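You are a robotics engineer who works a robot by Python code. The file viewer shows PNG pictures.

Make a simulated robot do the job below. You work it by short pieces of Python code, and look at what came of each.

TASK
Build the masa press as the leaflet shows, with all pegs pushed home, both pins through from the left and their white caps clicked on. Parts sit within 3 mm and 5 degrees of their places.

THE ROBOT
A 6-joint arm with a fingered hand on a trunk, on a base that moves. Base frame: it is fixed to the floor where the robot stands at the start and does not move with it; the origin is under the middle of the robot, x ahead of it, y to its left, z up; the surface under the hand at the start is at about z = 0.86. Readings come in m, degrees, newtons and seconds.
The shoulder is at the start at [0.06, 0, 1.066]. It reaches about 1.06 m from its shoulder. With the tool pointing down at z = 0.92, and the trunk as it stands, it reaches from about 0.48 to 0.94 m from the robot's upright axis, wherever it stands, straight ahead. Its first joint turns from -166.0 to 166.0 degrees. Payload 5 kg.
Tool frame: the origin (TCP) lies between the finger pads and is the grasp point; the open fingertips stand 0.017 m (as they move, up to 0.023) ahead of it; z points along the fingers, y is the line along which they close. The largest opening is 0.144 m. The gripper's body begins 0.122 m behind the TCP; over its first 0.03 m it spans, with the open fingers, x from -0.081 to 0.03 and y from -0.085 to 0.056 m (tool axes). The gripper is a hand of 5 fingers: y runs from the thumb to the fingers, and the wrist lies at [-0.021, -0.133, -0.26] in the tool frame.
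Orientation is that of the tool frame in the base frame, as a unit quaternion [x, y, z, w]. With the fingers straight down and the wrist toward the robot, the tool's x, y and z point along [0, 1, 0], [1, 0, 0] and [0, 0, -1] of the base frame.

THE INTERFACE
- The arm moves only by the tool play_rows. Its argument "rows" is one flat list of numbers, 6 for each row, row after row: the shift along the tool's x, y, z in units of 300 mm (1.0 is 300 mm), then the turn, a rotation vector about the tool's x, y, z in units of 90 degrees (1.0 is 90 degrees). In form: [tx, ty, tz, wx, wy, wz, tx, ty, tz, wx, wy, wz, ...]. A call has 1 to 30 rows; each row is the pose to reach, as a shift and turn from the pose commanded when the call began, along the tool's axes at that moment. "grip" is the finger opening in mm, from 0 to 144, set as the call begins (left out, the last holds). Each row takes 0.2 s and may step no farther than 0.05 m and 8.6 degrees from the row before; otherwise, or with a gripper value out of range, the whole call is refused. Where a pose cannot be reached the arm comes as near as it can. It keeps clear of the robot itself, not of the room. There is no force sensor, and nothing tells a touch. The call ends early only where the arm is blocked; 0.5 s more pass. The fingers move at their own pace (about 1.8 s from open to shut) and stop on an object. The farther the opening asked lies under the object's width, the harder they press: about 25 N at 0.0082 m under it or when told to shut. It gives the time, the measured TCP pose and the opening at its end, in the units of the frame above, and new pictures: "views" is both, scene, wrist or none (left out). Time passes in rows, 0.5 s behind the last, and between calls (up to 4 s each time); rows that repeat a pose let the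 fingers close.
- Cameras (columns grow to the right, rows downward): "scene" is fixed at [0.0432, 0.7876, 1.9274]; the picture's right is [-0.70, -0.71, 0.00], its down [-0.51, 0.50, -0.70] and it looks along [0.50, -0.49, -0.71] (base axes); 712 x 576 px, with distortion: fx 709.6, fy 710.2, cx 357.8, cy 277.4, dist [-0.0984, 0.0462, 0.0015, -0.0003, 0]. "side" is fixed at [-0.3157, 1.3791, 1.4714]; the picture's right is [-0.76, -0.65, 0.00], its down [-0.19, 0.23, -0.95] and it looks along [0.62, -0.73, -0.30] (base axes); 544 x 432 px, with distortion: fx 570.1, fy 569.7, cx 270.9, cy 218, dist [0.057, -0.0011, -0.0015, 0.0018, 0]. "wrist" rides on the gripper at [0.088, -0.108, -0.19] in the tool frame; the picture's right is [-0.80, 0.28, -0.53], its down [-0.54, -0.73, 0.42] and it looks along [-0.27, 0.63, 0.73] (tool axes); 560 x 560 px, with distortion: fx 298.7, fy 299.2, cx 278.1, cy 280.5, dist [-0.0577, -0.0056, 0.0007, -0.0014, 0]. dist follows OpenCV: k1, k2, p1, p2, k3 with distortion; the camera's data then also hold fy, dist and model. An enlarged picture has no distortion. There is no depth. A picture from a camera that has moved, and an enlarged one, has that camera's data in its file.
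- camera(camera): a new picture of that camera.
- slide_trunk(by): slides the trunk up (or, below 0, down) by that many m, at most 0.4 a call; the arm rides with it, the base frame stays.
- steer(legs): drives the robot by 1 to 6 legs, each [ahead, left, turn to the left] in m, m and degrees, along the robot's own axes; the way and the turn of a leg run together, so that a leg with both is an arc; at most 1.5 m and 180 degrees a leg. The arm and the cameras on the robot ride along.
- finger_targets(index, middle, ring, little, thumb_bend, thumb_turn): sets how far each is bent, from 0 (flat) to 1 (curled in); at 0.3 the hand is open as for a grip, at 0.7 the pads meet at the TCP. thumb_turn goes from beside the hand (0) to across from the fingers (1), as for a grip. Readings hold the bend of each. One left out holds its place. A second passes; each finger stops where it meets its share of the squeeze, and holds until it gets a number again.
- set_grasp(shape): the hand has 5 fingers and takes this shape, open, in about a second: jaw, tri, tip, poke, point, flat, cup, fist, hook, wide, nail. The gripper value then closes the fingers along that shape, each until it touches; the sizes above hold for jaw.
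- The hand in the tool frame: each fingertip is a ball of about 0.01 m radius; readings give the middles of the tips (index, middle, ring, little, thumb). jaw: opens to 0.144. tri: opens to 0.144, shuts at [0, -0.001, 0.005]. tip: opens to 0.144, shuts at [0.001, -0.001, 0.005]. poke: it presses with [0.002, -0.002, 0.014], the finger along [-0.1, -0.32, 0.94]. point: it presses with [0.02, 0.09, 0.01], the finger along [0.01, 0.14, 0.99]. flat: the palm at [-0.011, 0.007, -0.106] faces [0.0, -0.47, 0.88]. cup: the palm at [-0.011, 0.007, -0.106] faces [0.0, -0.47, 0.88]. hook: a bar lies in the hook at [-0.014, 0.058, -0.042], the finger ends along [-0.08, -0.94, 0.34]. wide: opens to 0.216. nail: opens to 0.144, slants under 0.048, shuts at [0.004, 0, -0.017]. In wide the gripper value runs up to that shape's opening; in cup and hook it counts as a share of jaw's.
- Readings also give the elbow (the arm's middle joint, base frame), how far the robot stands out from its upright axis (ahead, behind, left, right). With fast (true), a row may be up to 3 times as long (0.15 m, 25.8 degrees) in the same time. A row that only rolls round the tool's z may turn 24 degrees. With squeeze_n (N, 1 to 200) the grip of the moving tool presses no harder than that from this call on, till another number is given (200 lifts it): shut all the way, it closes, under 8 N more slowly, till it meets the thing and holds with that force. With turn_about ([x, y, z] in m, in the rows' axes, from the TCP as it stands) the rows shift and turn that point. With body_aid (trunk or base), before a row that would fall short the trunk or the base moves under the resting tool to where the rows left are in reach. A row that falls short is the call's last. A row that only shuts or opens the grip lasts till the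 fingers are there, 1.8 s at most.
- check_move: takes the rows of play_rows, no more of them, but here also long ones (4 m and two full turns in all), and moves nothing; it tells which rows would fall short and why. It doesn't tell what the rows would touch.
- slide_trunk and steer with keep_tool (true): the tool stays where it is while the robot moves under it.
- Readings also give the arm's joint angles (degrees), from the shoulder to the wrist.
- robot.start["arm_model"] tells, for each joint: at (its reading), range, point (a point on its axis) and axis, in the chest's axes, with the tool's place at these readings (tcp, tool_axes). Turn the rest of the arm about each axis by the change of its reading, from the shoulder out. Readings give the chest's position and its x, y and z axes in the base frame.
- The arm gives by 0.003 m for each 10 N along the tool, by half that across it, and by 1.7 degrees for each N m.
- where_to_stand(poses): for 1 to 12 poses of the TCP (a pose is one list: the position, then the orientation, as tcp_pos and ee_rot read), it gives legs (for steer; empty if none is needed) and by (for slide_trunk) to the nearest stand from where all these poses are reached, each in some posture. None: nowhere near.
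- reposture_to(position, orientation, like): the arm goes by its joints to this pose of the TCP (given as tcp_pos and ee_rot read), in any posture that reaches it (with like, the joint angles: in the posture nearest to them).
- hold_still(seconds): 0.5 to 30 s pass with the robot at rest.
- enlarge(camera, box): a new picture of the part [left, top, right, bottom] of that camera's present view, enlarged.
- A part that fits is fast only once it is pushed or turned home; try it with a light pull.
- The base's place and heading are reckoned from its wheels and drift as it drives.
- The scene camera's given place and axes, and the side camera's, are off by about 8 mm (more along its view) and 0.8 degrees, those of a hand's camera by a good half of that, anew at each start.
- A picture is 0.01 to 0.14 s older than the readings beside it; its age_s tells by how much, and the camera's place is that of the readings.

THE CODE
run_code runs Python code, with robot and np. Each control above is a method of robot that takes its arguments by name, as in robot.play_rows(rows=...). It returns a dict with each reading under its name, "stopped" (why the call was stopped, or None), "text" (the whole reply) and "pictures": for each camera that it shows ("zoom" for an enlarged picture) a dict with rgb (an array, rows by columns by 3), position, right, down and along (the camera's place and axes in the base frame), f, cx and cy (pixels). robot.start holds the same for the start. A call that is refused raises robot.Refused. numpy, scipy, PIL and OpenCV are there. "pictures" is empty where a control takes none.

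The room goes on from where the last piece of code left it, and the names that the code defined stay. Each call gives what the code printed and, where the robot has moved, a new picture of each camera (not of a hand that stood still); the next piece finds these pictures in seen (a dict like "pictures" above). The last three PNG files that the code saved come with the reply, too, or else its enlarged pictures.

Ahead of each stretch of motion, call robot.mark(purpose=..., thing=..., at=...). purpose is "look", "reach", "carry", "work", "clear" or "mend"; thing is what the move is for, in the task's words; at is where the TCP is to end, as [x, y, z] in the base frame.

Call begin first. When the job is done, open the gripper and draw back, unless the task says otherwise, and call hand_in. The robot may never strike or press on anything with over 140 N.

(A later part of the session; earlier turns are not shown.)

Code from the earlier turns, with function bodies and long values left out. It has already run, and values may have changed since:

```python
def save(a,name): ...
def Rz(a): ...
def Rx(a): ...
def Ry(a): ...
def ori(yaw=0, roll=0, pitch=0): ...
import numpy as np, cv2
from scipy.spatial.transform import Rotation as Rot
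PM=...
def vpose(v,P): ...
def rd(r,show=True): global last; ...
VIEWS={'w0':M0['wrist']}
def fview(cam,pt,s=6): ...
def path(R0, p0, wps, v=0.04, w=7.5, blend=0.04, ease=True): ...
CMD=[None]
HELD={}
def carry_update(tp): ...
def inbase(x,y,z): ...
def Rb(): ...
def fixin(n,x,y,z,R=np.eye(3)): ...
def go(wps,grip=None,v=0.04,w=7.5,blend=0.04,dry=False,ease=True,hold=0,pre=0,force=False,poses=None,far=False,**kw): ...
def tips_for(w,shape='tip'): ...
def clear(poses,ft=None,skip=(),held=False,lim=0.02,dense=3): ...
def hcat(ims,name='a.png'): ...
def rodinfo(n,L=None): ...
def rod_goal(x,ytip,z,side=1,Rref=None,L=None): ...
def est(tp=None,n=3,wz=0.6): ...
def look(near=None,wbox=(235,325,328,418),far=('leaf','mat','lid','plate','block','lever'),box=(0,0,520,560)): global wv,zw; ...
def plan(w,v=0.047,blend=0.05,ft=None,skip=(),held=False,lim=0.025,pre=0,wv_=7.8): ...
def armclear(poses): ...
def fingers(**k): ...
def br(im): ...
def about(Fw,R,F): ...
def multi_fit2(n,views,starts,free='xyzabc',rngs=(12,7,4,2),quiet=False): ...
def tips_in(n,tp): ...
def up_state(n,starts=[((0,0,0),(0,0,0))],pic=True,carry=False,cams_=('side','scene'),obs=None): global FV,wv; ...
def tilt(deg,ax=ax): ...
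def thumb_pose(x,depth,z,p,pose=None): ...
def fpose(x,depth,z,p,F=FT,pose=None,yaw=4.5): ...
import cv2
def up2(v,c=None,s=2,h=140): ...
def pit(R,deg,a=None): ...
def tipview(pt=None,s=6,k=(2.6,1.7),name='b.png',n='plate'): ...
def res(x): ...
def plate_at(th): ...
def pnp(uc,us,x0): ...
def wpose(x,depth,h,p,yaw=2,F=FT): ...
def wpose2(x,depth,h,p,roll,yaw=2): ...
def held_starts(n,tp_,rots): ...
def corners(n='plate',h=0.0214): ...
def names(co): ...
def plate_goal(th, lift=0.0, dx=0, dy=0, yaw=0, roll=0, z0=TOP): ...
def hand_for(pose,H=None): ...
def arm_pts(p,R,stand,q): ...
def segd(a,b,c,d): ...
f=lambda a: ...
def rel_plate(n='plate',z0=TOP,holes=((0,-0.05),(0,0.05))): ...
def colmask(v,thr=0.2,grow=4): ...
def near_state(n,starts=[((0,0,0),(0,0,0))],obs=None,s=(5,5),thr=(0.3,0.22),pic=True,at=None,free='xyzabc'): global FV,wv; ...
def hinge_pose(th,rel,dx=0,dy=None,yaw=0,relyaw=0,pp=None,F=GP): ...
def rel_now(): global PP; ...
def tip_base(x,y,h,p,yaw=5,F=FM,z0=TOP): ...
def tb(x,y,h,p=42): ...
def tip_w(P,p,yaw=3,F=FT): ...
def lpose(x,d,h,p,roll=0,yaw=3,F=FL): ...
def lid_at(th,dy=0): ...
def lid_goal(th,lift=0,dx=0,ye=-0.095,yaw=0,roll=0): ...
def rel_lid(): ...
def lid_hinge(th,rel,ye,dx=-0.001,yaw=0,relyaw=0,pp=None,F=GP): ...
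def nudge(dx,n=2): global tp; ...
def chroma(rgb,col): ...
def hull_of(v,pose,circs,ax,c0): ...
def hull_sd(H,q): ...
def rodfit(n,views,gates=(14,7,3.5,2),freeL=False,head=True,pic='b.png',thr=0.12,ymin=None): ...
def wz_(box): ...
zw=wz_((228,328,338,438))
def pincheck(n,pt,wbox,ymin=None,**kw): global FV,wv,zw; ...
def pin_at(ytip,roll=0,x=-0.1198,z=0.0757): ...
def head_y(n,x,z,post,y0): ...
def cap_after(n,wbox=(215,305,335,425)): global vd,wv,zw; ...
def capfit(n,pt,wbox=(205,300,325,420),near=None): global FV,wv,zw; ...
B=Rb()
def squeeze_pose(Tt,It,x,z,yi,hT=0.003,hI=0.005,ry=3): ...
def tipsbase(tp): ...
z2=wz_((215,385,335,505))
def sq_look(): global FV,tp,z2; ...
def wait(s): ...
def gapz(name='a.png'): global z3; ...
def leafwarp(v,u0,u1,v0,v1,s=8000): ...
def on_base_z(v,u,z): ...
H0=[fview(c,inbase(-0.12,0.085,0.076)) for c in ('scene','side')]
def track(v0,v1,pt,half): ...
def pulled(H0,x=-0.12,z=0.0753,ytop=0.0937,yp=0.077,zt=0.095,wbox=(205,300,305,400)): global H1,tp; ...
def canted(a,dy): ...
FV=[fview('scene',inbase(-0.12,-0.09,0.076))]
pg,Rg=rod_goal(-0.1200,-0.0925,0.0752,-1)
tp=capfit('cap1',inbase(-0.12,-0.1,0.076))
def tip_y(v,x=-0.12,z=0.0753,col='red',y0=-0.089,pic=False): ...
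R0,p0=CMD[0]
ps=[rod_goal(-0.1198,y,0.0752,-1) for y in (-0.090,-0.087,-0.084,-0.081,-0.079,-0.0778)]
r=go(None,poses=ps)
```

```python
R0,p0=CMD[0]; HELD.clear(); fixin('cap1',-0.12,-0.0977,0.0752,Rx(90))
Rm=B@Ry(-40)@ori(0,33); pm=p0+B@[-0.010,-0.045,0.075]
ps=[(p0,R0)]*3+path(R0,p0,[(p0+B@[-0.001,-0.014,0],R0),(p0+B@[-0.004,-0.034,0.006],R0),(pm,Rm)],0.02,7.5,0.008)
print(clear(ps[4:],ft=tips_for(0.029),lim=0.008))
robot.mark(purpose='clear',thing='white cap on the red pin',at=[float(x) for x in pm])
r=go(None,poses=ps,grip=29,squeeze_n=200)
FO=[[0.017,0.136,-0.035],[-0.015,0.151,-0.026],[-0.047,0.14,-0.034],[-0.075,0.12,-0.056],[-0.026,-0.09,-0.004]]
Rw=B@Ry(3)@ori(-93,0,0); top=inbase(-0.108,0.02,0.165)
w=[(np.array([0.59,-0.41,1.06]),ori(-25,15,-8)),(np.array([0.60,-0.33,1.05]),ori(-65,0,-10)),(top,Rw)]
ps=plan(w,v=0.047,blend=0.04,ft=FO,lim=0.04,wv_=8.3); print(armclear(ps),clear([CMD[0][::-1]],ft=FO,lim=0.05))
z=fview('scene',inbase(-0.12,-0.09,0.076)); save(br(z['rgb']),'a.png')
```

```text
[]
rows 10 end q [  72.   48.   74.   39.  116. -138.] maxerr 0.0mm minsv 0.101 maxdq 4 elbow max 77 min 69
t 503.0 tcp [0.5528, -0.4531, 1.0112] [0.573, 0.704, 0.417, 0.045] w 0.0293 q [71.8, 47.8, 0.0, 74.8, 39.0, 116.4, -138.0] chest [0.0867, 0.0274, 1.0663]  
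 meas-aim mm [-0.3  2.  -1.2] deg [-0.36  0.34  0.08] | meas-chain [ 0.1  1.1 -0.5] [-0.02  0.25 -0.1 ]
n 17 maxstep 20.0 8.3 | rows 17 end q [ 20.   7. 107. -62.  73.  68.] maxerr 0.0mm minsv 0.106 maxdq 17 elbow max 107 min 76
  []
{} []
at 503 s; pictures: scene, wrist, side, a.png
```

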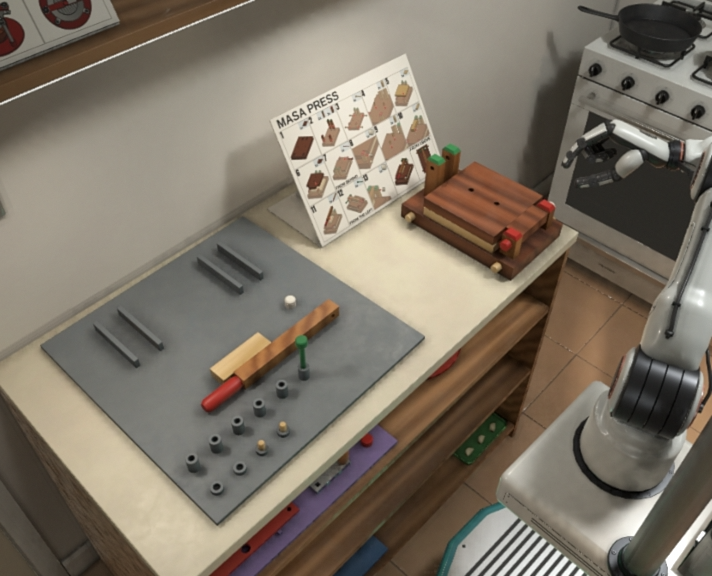

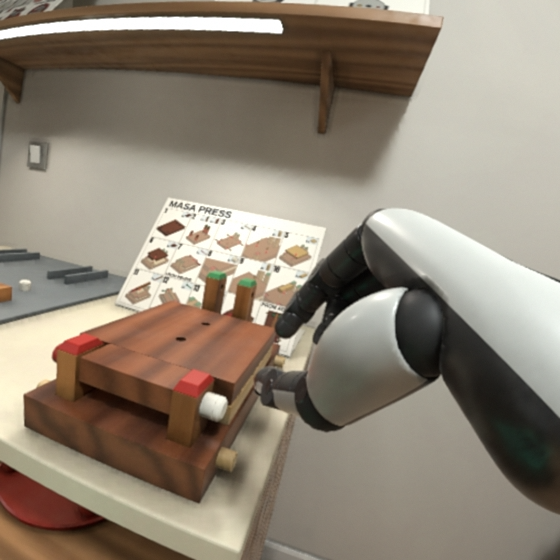

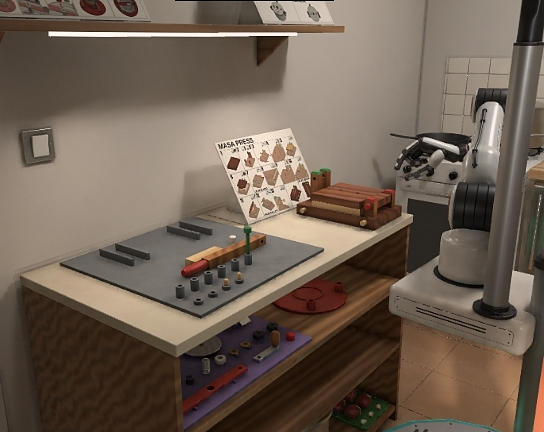

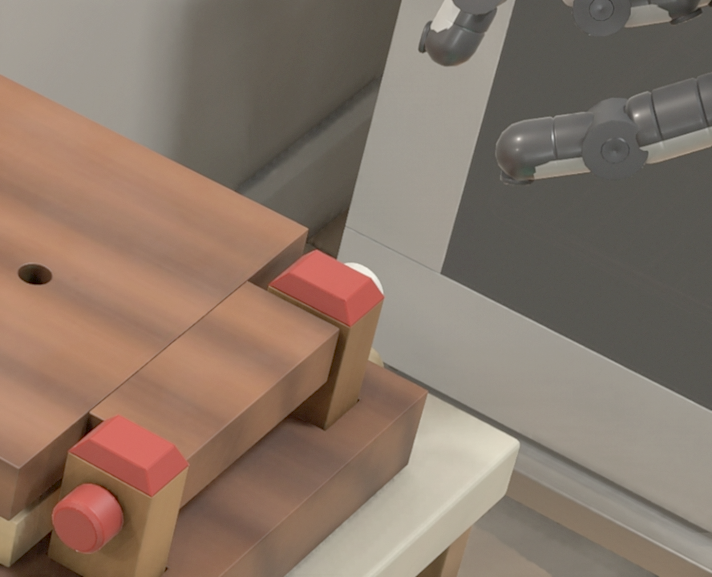

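```python
robot.mark(purpose='mend',thing='red pin and its white cap',at=[float(x) for x in top])
r=fingers(index=0.0,middle=0.03,ring=0.0,little=0.0,thumb_bend=0.21)
r=go(None,poses=ps); print(r['fingertips'],r['bend'])
tp=look(wbox=None,far=('table',)); tipsbase(tp)
```

```text
t 504.3 tcp [0.5526, -0.4534, 1.011] [0.572, 0.704, 0.419, 0.046] w 0.1483 q [71.9, 47.9, 0.0, 74.7, 39.0, 116.5, -138.1] chest [0.0867, 0.0274, 1.0663]  
[[0.0109, 0.0706, 0.0051], [-0.0138, 0.0047, -0.0425], [-0.0382, -0.0041, -0.0556], [-0.0551, -0.0072, -0.0666], [-0.0103, -0.0897, -0.0005]] [0.36, 0.82, 0.85, 0.86, 0.34, 1.0] 0.1483
rows 17 end q [ 20.   7. 107. -62.  73.  68.] maxerr 0.0mm minsv 0.106 maxdq 17 elbow max 107 min 76
t 508.9 tcp [0.5803, -0.2954, 1.0227] [0.999, -0.03, -0.028, -0.005] w 0.2175 q [20.2, 6.5, 0.0, 107.0, -61.0, 73.1, 66.9] chest [0.0884, 0.0281, 1.0664]  
 meas-aim mm [ 0.1  0.4 -2.3] deg [0.59 0.28 0.22] | meas-chain [ 0.6 -0.5 -1.6] [ 0.29  0.12 -0.  ]
[[0.0167, 0.1365, -0.0343], [-0.0145, 0.1168, -0.0089], [-0.0429, 0.1048, -0.0176], [-0.0693, 0.0851, -0.0393], [-0.0096, -0.0923, -0.0021]] [0.0, 0.16, 0.19, 0.27, 0.2, 1.0]
w202 he_t [ 0.0866 -0.1095 -0.1893] he_R diff [-0.0371  0.2676  0.0759]
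 view w202 n 312 med|r| 0.75 out% 12
 vis-read mm [-0.5 -1.9  1.2] deg [ 0.08  0.01 -0.14] sd [np.float64(0.09), np.float64(0.07), np.float64(0.1)]
 pinch in base mm [-108.    18.5  158.9]
[[-96.7, -119.0, 196.0], [-128.3, -97.5, 172.6], [-155.5, -84.2, 183.0], [-179.6, -63.4, 206.3], [-113.1, 111.2, 167.4]]
at 509 s; pictures: scene, wrist, side, 2747_zoom.png, 2748_zoom.png, 2749_zoom.png
```

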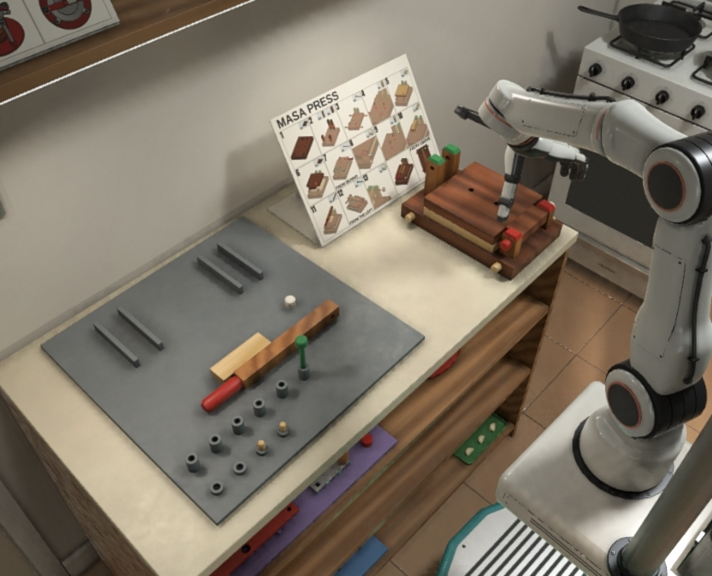

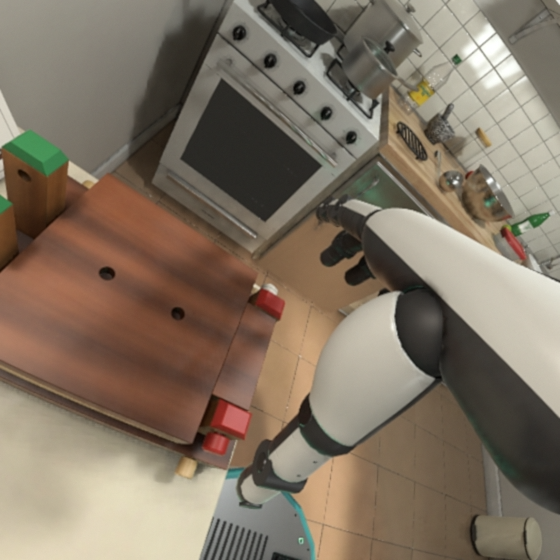

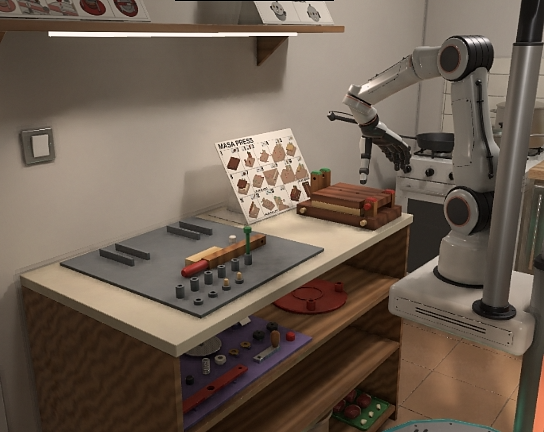

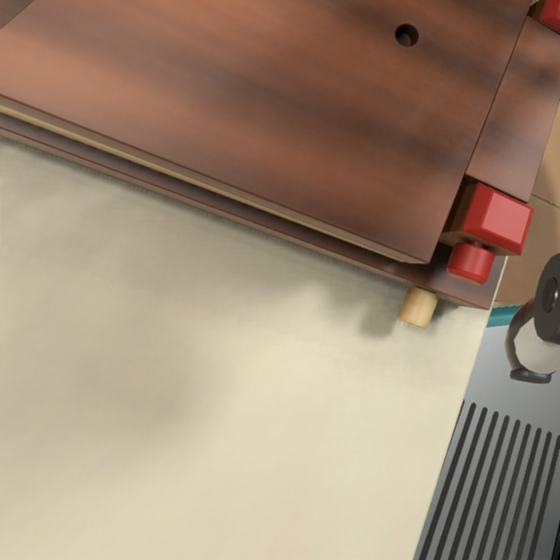

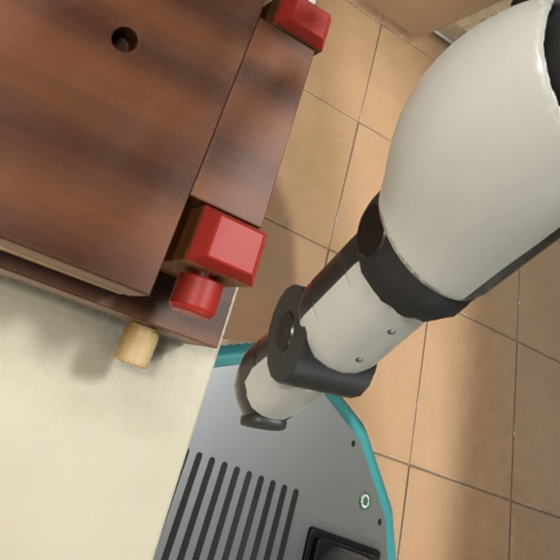

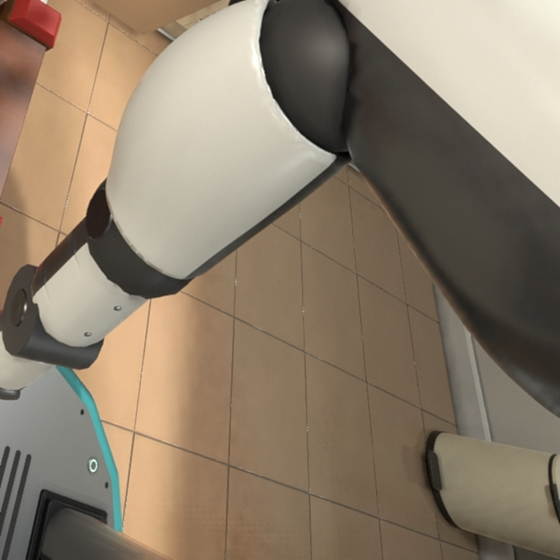

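```python
CMD[0]=est(tp,n=1)
Tt=np.array([-0.0096,-0.0923,-0.0021]); Ms=np.array([-0.0148,0.130,-0.015]); Lsp=np.linalg.norm(Ms-Tt)
pw,Rw=squeeze_pose(Tt,Ms,-0.12,0.0753,0.1165-Lsp,hT=0.006,hI=0.006)
FO=[[0.017,0.136,-0.035],[-0.015,0.146,-0.023],[-0.047,0.14,-0.034],[-0.075,0.12,-0.056],list(Tt)]
print([(B.T@(pw+Rw@np.array(f)-inbase(0,0,0))*1000).round(1) for f in FO],clear([(pw,Rw)],ft=FO,lim=0.02))
ps=plan([(pw+[0,0,0.04],Rw)],v=0.014,lim=0.02,wv_=2)
r=go(None,poses=ps); print(r['fingertips'],r['bend'])
```

```text
est-vis mm [-0.   0.5  0.1] deg [-0.09 -0.03  0.03]
[array([ -87. , -112.6,   99.1]), array([-119.4, -122.7,   88.3]), array([-150.8, -118.1,  101.5]), array([-177.9, -100. ,  126.2]), array([-120. ,  116.5,   81.3])] [(7.9, 'rpin', 'thumbtip', 0), (8.5, 'lid', 'indextip', 0), (9.1, 'cap1', 'middletip', 0), (11.0, 'r1', 'middletip', 0), (17.1, 'r2', 'thumb', 0)]
n 6 maxstep 11.0 1.1 | rows 6 end q [ 22.   9. 111. -57.  64.  68.] maxerr 0.0mm minsv 0.114 maxdq 2 elbow max 111 min 107
  [(14.8, 'r1', 'middletip', 5), (18.7, 'cap1', 'middletip', 5)]
rows 6 end q [ 22.   9. 111. -57.  64.  68.] maxerr 0.0mm minsv 0.114 maxdq 2 elbow max 111 min 107
t 510.6 tcp [0.5794, -0.2891, 0.974] [0.999, 0.006, -0.026, -0.026] w 0.2168 q [21.3, 8.1, 0.0, 111.6, -57.3, 63.5, 68.9] chest [0.0884, 0.0281, 1.0664]  
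 meas-aim mm [-0.2  1.9  0.8] deg [-0.42 -0.26  0.12] | meas-chain [-0.2  0.   0.5] [-0.13 -0.14  0.02]
[[0.0167, 0.1365, -0.0343], [-0.0148, 0.1402, -0.0174], [-0.0452, 0.1265, -0.0248], [-0.0735, 0.1016, -0.0466], [-0.0096, -0.0923, -0.0021]] [0.0, 0.06, 0.07, 0.09, 0.26, 1.0]
at 511 s; pictures: scene, wrist, side
```

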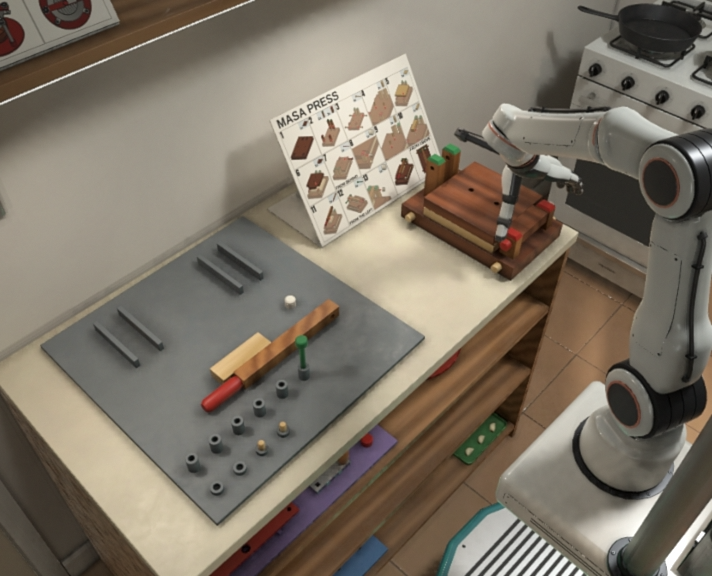

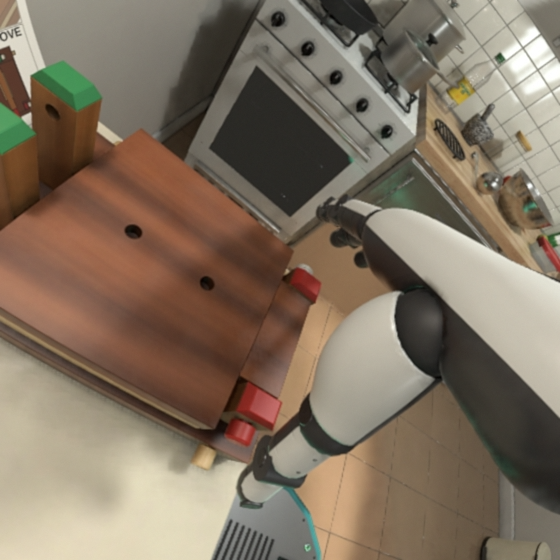

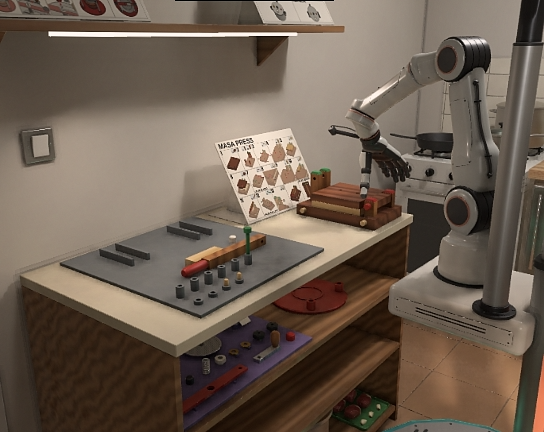

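```python
tp=look(wbox=None,far=('table',)); CMD[0]=est(tp,n=1,wz=0.3)
ps=plan([(pw,Rw),(pw+B@[0,-0.005,0],Rw)],v=0.012,blend=0.003,ft=FO,lim=0.01)
robot.mark(purpose='work',thing='white cap: click onto the red pin',at=[float(x) for x in ps[-1][0]])
r=go(None,poses=ps); print(r['fingertips'],r['bend'])
def sq_look():
    global tp,z2,FV
    tp=look(wbox=(275,195,365,285),far=('table',)); tipsbase(tp); z2=wz_((215,385,315,485)); print(' vis-cmd',(B.T@(tp[1]-CMD[0][1])*1000).round(1),np.degrees(Rot.from_matrix(B.T@tp[0]@CMD[0][0].T@B).as_rotvec()).round(2))
    FV=[fview(c,inbase(-0.12,0,0.09),6) for c in ('scene','side')]
    hcat([br(v['rgb']) for v in FV],'a.png'); hcat([br(zw['rgb']),br(z2['rgb'])],'b.png')
sq_look()
```

```text
w203 he_t [ 0.0875 -0.1076 -0.1887] he_R diff [-0.0081  0.1523  0.0584]
 view w203 n 292 med|r| 0.86 out% 16
 vis-read mm [ 0.7 -1.8  0.1] deg [ 0.25  0.06 -0.05] sd [np.float64(0.06), np.float64(0.05), np.float64(0.1)]
 pinch in base mm [-107.8   25.2  109.1]
 est-vis mm [-0.1  0.2 -0.1] deg [-0.01  0.01  0.  ]
n 6 maxstep 10.0 0.1 | rows 6 end q [ 22.  12. 113. -58.  58.  74.] maxerr 0.0mm minsv 0.109 maxdq 1 elbow max 113 min 111
  [(3.9, 'rpin', 'thumbtip', 5), (9.8, 'lid', 'indextip', 4), (9.9, 'cap1', 'middletip', 4)]
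rows 6 end q [ 22.  12. 113. -58.  58.  74.] maxerr 0.0mm minsv 0.109 maxdq 1 elbow max 113 min 111
t 512.3 tcp [0.5784, -0.2948, 0.9332] [0.999, 0.006, -0.027, -0.028] w 0.2168 q [22.0, 11.6, 0.0, 113.4, -58.4, 58.4, 74.3] chest [0.0884, 0.0281, 1.0664]  
 meas-aim mm [-1.2  1.1  0. ] deg [-0.2  -0.13  0.12] | meas-chain [-0.7 -0.4  0.5] [-0.1  -0.19  0.1 ]
[[0.0167, 0.1365, -0.0343], [-0.0148, 0.1457, -0.0228], [-0.0463, 0.1382, -0.0339], [-0.0767, 0.1085, -0.052], [-0.0096, -0.0923, -0.0021]] [0.0, 0.03, 0.0, 0.0, 0.27, 1.0]
w204 he_t [ 0.0891 -0.108  -0.1886] he_R diff [0.1013 0.1232 0.0502]
 view w204 n 230 med|r| 0.85 out% 16
 vis-read mm [ 2.  -2.   0.9] deg [ 0.24  0.11 -0.04] sd [np.float64(0.04), np.float64(0.05), np.float64(0.09)]
 pinch in base mm [-107.5   19.2   69.1]
[[-86.4, -119.0, 99.2], [-118.3, -128.3, 88.9], [-149.2, -122.2, 102.2], [-179.2, -94.4, 123.7], [-119.4, 110.6, 82.3]]
 vis-cmd [ 0.8 -0.9  0.9] [ 0.04 -0.02  0.08]
at 512 s; pictures: scene, wrist, side, a.png, b.png
```

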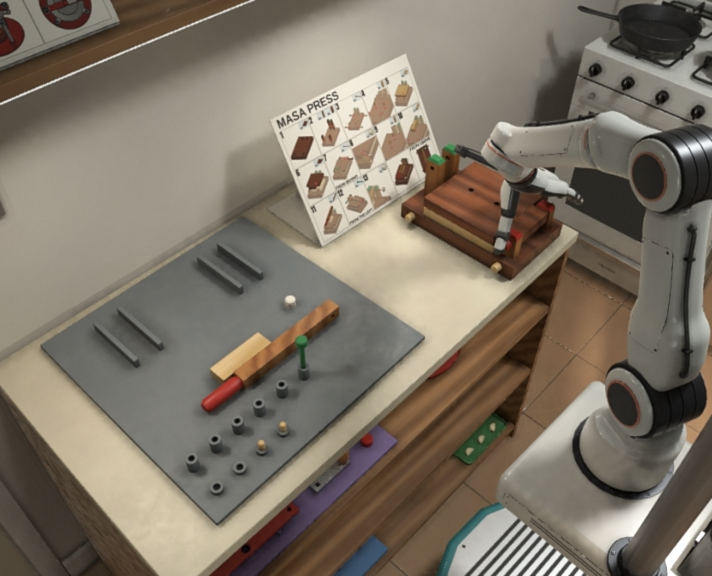

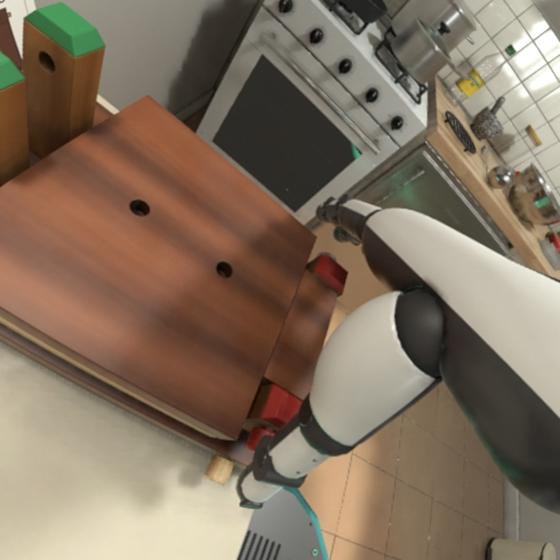

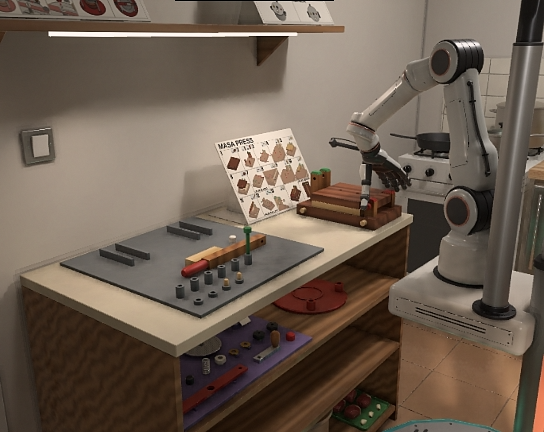

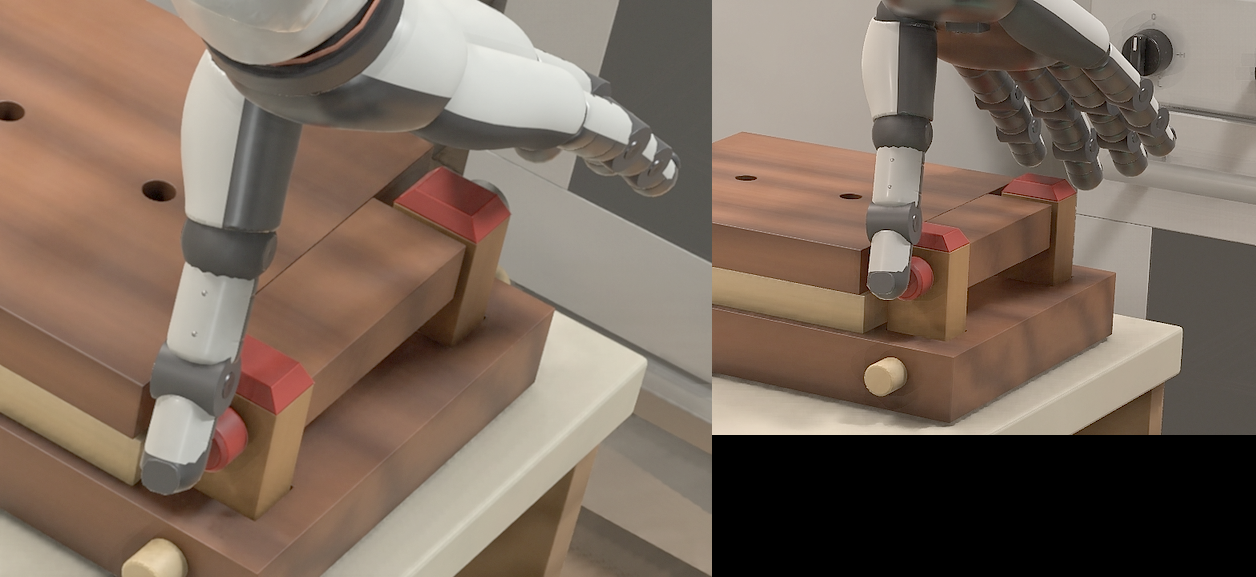

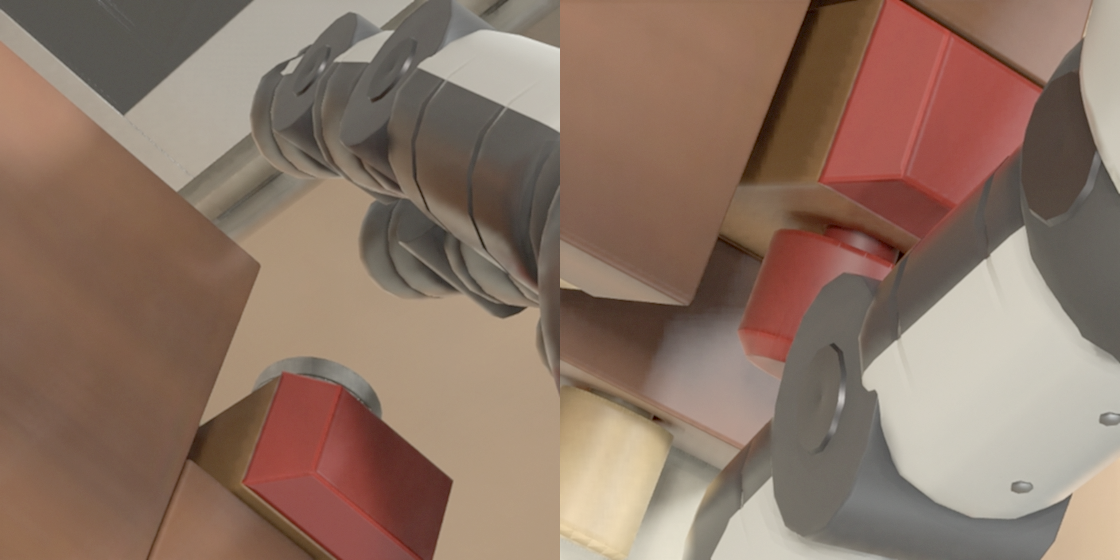

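```python
R0,p0=CMD[0]
ps=[(p0+B@[-0.0008,dy,-0.0005],R0) for dy in (-0.002,-0.0035,-0.005)]
r=go(None,poses=ps); print(r['fingertips'][1],r['fingertips'][4]); sq_look()
```

```text
rows 3 end q [ 23.  12. 113. -58.  58.  73.] maxerr 0.0mm minsv 0.108 maxdq 1 elbow max 113 min 113
t 513.2 tcp [0.5789, -0.3015, 0.9318] [0.999, 0.006, -0.027, -0.027] w 0.2171 q [22.6, 11.9, 0.0, 113.2, -58.3, 58.0, 73.9] chest [0.0885, 0.028, 1.0664]  
 meas-aim mm [ 0.2 -0.5 -0.9] deg [-0.31 -0.14  0.12] | meas-chain [ 0.7 -1.9 -0.4] [-0.2  -0.19  0.1 ]
[-0.0148, 0.1457, -0.0228] [-0.0096, -0.0923, -0.0021]
w205 he_t [ 0.0883 -0.1093 -0.1883] he_R diff [0.0792 0.1029 0.1323]
 view w205 n 229 med|r| 0.92 out% 13
 vis-read mm [ 0.7 -0.5  1.3] deg [0.46 0.16 0.06] sd [np.float64(0.04), np.float64(0.05), np.float64(0.09)]
 pinch in base mm [-108.2   14.    68.1]
[[-86.7, -124.1, 97.9], [-118.6, -133.4, 87.7], [-149.6, -127.5, 101.0], [-179.5, -99.7, 122.6], [-120.2, 105.4, 81.5]]
 vis-cmd [ 0.9 -1.   0.4] [0.15 0.02 0.19]
at 513 s; pictures: scene, wrist, side, a.png, b.png
```

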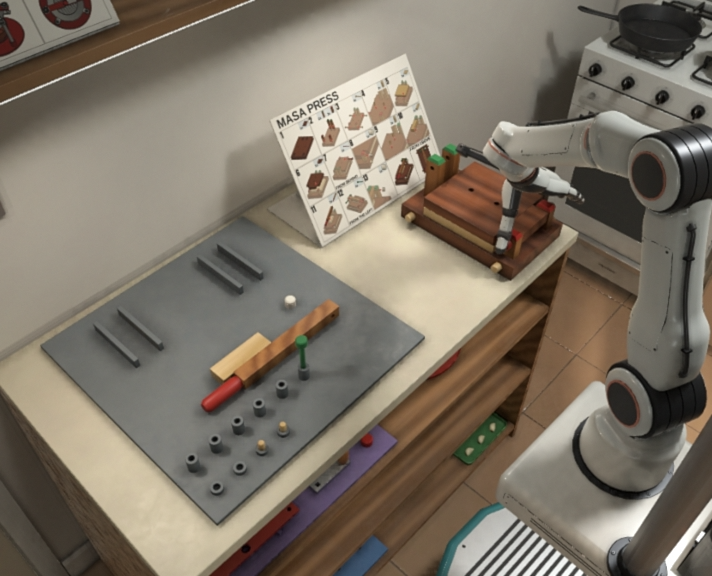

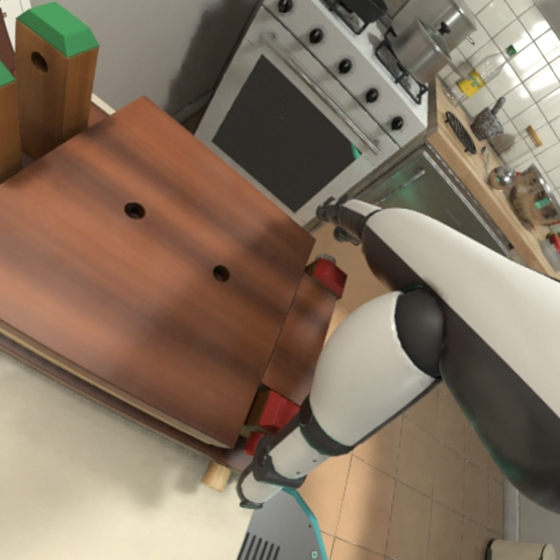

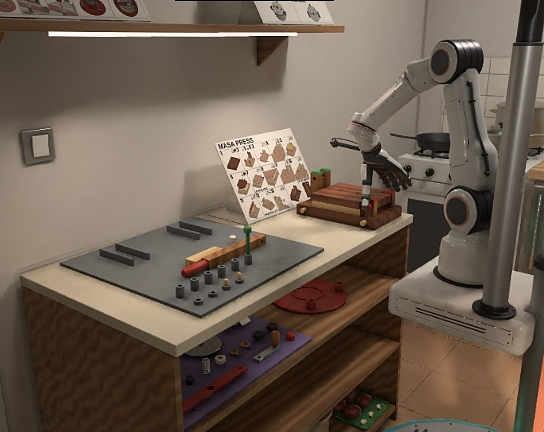

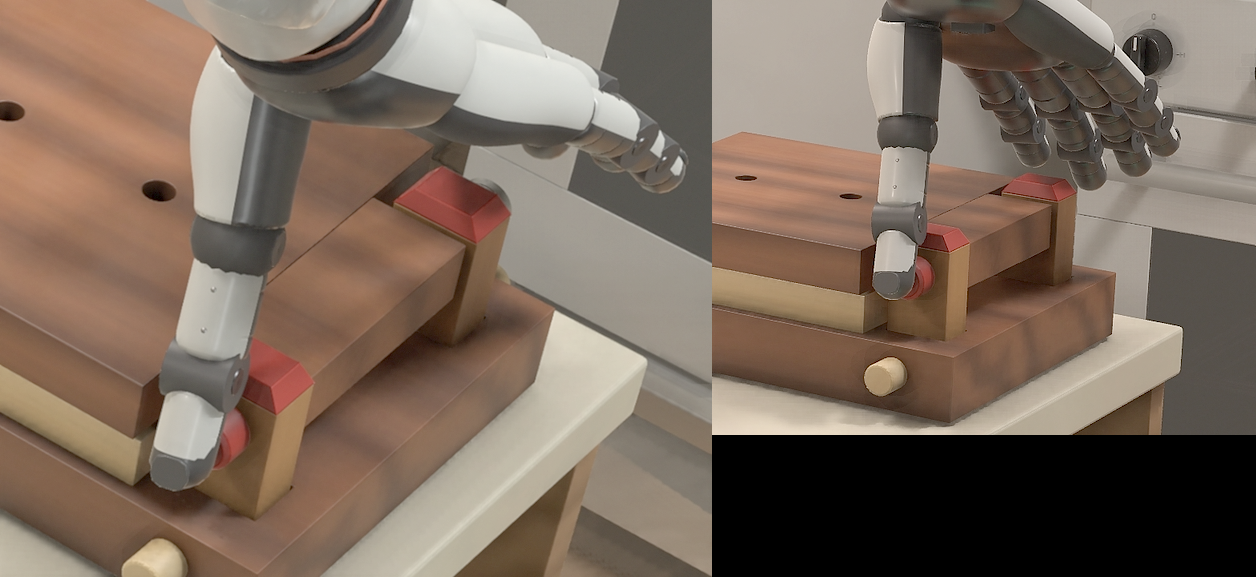

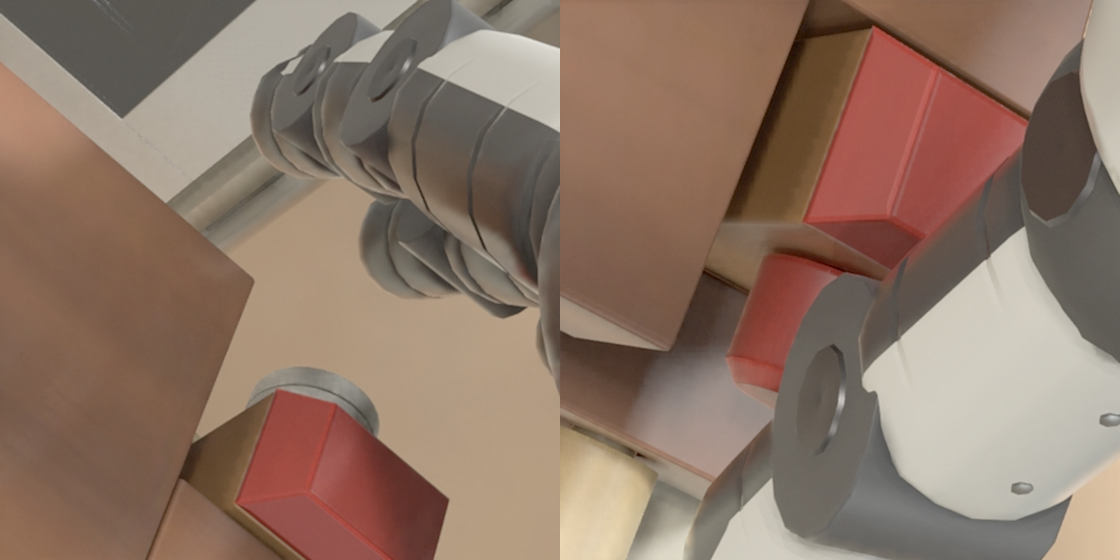

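```python
R0,p0=CMD[0]
ps=[(p0+B@[0,dy,0],R0) for dy in (-0.0015,-0.003,-0.004)]
r=go(None,poses=ps); print(r['fingertips'][1],r['fingertips'][4]); sq_look()
```

```text
rows 3 end q [ 23.  12. 112. -58.  58.  73.] maxerr 0.0mm minsv 0.108 maxdq 1 elbow max 113 min 112
t 514.3 tcp [0.5787, -0.303, 0.9315] [0.999, 0.005, -0.027, -0.027] w 0.2178 q [23.0, 12.1, 0.0, 112.8, -58.2, 57.9, 73.7] chest [0.0885, 0.0282, 1.0664]  
 meas-aim mm [-0.   2.  -1.2] deg [-0.32 -0.13  0.01] | meas-chain [ 0.4  0.6 -0.6] [-0.18 -0.17 -0.01]
[-0.0148, 0.1457, -0.0228] [-0.0149, -0.0922, -0.0031]
w206 he_t [ 0.0874 -0.1086 -0.1897] he_R diff [0.0677 0.043  0.0573]
 view w206 n 207 med|r| 0.79 out% 13
 vis-read mm [ 1.1 -2.2  1.3] deg [0.41 0.17 0.06] sd [np.float64(0.04), np.float64(0.05), np.float64(0.09)]
 pinch in base mm [-108.    10.7   67.9]
[[-86.9, -127.4, 97.8], [-118.8, -136.7, 87.6], [-149.7, -130.6, 100.9], [-179.7, -102.8, 122.5], [-125.1, 101.9, 82.4]]
 vis-cmd [ 1.1 -0.3  0.2] [0.09 0.03 0.07]
at 514 s; pictures: scene, wrist, side, a.png, b.png
```

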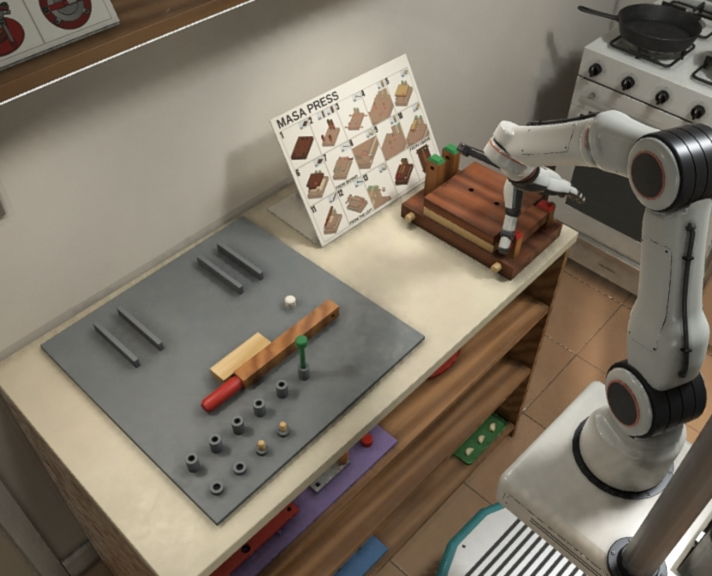

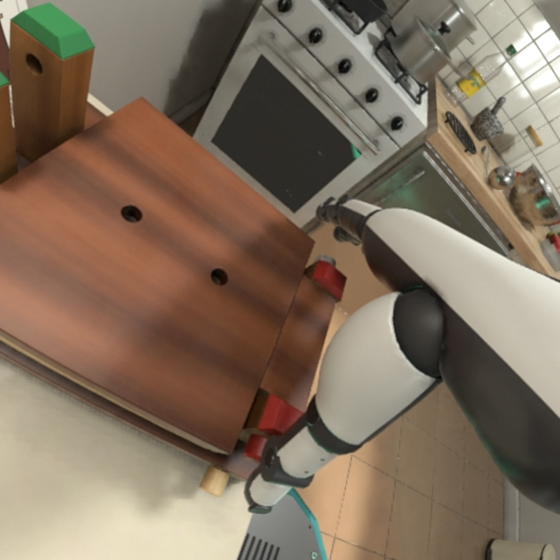

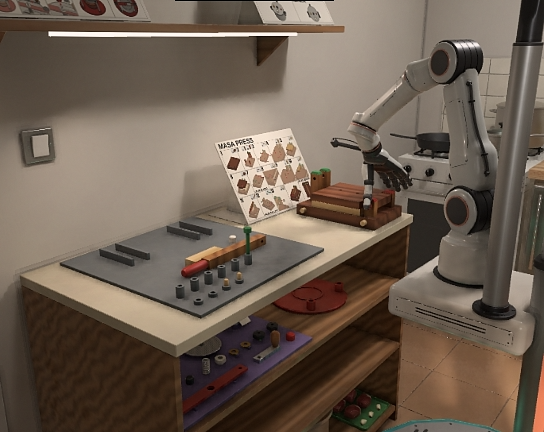

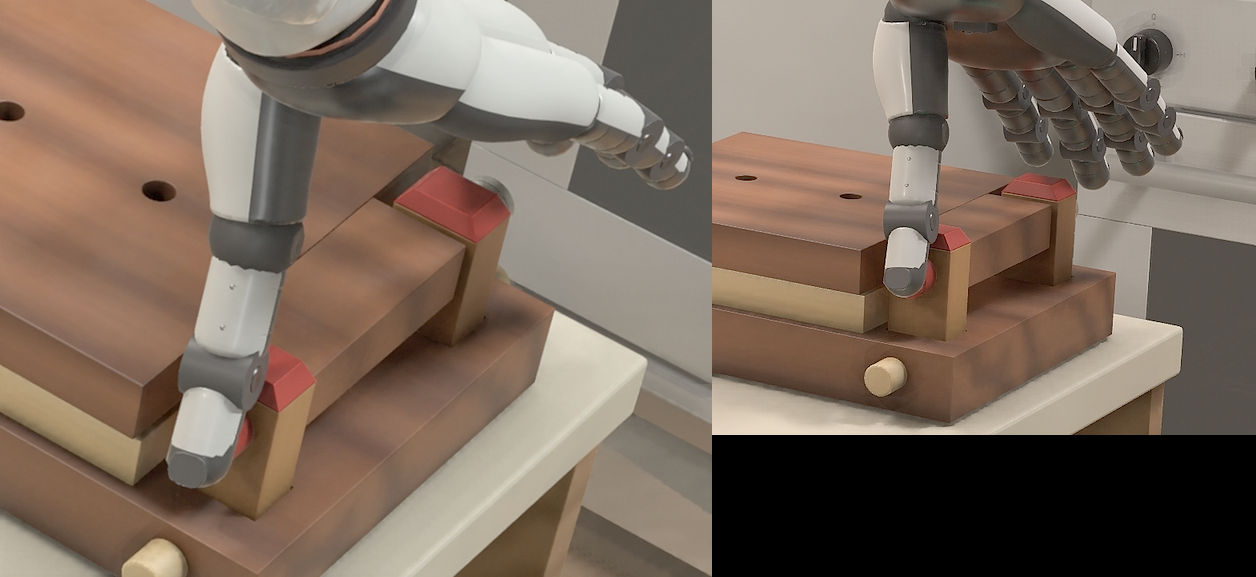

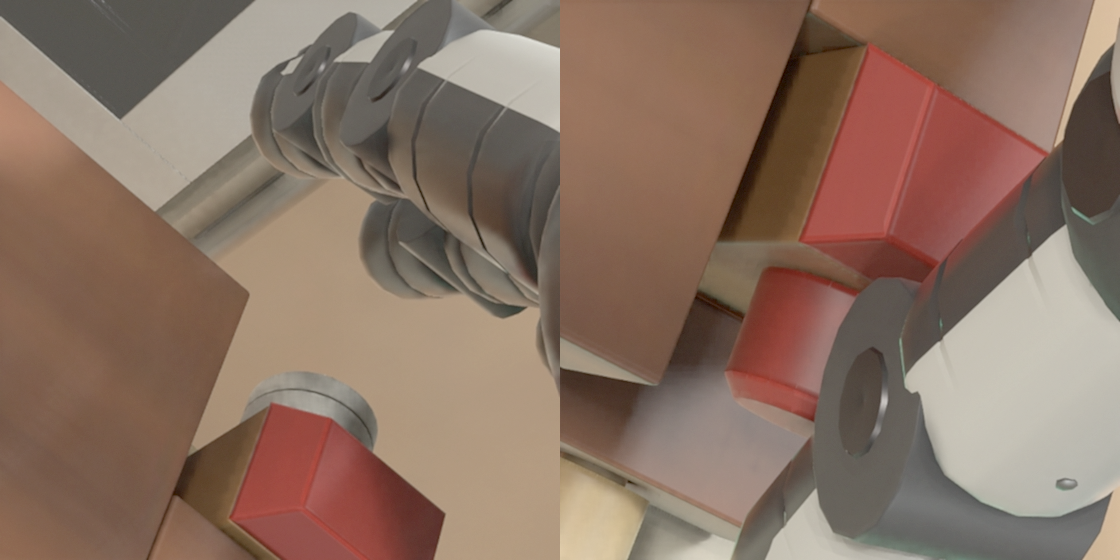

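```python
R0,p0=CMD[0]; piv=p0+R0@Ms; Rr=Rz(-1.2)
p1=piv+Rr@(p0-piv)+B@[-0.0012,0,0]; R1=Rr@R0
r=go(None,poses=path(R0,p0,[(p1,R1)],0.002,0.7)); print(r['fingertips'][1],r['fingertips'][4],r['bend']); sq_look()
```

```text
rows 4 end q [ 23.  13. 112. -58.  59.  74.] maxerr 0.0mm minsv 0.108 maxdq 1 elbow max 112 min 112
t 515.6 tcp [0.5817, -0.3026, 0.9314] [0.999, -0.004, -0.028, -0.029] w 0.2181 q [22.8, 12.5, 0.0, 112.3, -58.3, 58.8, 74.1] chest [0.0885, 0.0281, 1.0663]  
 meas-aim mm [ 1.4  2.7 -1.3] deg [-0.13  0.02  0.17] | meas-chain [ 1.7  1.4 -0.4] [ 0.03 -0.01  0.15]
[-0.0148, 0.1457, -0.0228] [-0.0124, -0.0933, -0.0022] [0.0, 0.03, 0.0, 0.0, 0.24, 1.0]
w207 he_t [ 0.0865 -0.1082 -0.1903] he_R diff [0.0332 0.2227 0.1572]
 view w207 n 200 med|r| 0.82 out% 8
 vis-read mm [-1.3 -2.2  1.2] deg [ 0.17  0.03 -0.02] sd [np.float64(0.04), np.float64(0.05), np.float64(0.09)]
 pinch in base mm [-107.4   11.3   67.6]
[[-88.9, -127.2, 97.6], [-121.0, -135.8, 87.4], [-151.8, -129.2, 100.8], [-181.2, -100.8, 122.3], [-120.2, 104.0, 81.1]]
 vis-cmd [ 0.2  0.6 -0.1] [0.05 0.05 0.15]
at 516 s; pictures: scene, wrist, side, a.png, b.png
```

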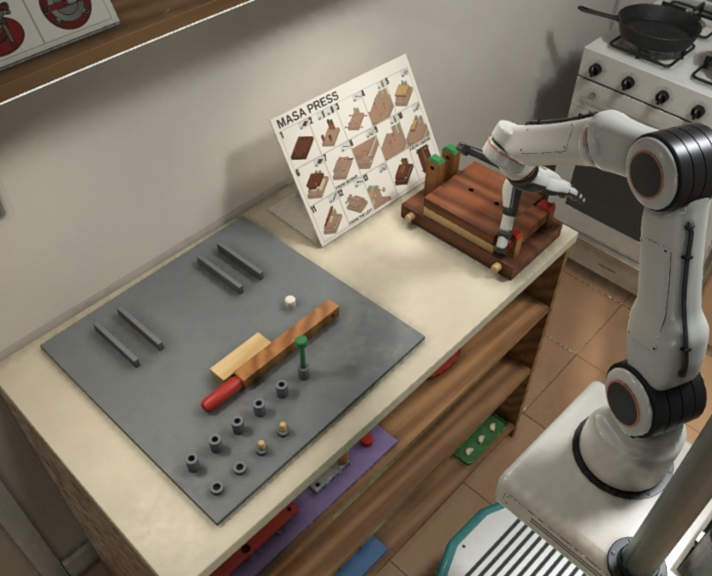

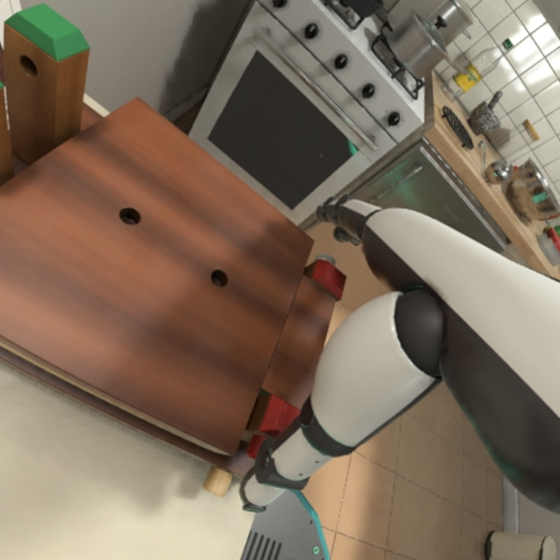

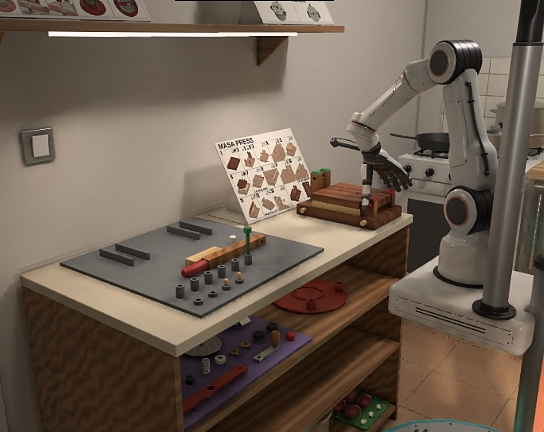

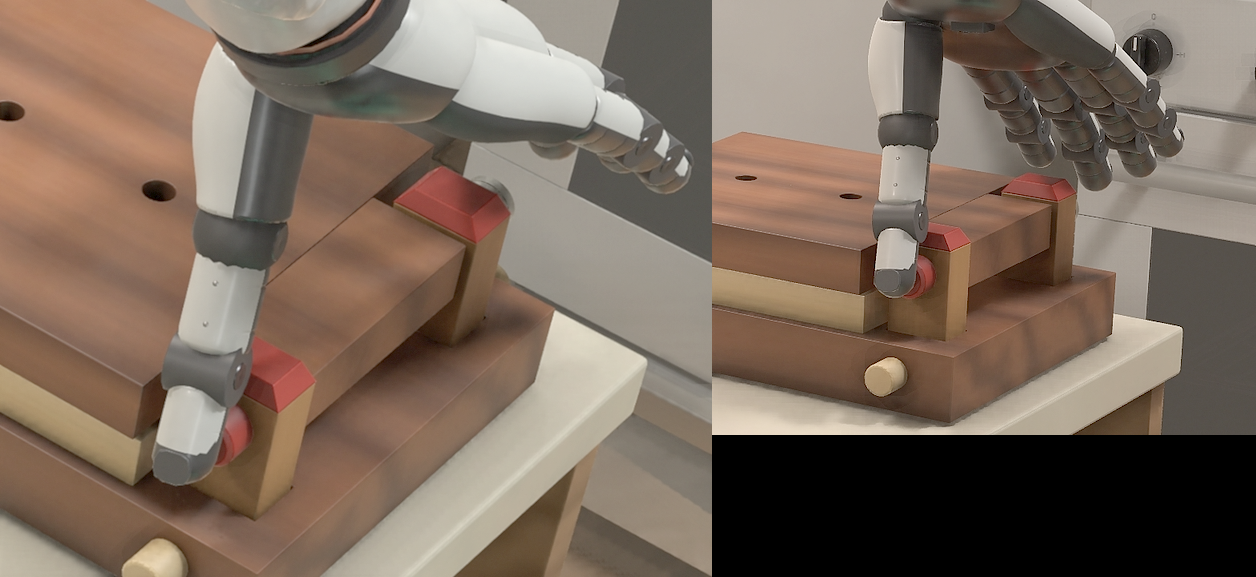

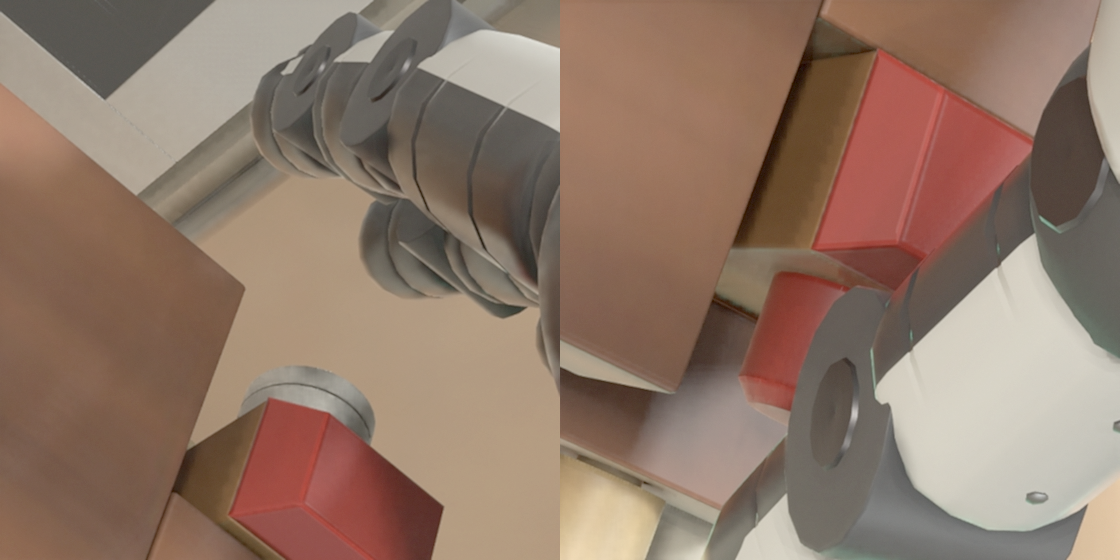

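```python
Cref=[fview('scene',inbase(-0.12,-0.09,0.08))]
r=fingers(middle=0.22); wait(1.2); print(last['fingertips'][1]); sq_look()
```

```text
t 516.9 tcp [0.5786, -0.3037, 0.9323] [0.999, -0.004, -0.028, -0.028] w 0.2194 q [22.9, 12.5, 0.0, 112.2, -58.4, 58.8, 74.1] chest [0.0884, 0.0277, 1.0664]  
[[0.0167, 0.1365, -0.0343], [-0.0162, 0.1151, -0.001], [-0.0463, 0.1382, -0.0339], [-0.0767, 0.1085, -0.052], [-0.0145, -0.0934, -0.0038]] [0.0, 0.16, 0.0, 0.0, 0.23, 1.0] 0.2194
t 518.1 tcp [0.5799, -0.304, 0.9323] [0.999, -0.005, -0.029, -0.029] w 0.2207 q [22.9, 12.7, 0.0, 111.8, -58.1, 59.3, 73.7] chest [0.0884, 0.0276, 1.0664]  
[0.0167, 0.1365, -0.0343] [-0.0125, -0.0951, -0.0043] [0.0, 0.18, 0.0, 0.0, 0.21, 1.0]
meas-chain [-0.  -0.   0.5]
[-0.0148, 0.112, 0.0002]
w208 he_t [ 0.0884 -0.1055 -0.1908] he_R diff [0.0801 0.2456 0.1737]
 view w208 n 166 med|r| 1.58 out% 37
 vis-read mm [ 0.5 -3.   1.8] deg [ 0.06 -0.31  0.1 ] sd [np.float64(0.05), np.float64(0.07), np.float64(0.11)]
 pinch in base mm [-107.4    9.    69.1]
[[-89.0, -129.5, 99.5], [-122.4, -103.2, 68.2], [-152.0, -131.5, 102.4], [-181.4, -103.0, 123.8], [-120.3, 103.3, 84.6]]
 vis-cmd [ 0.1 -1.8  1.4] [-0.08 -0.17  0.16]
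at 518 s; pictures: scene, wrist, side, a.png, b.png
```

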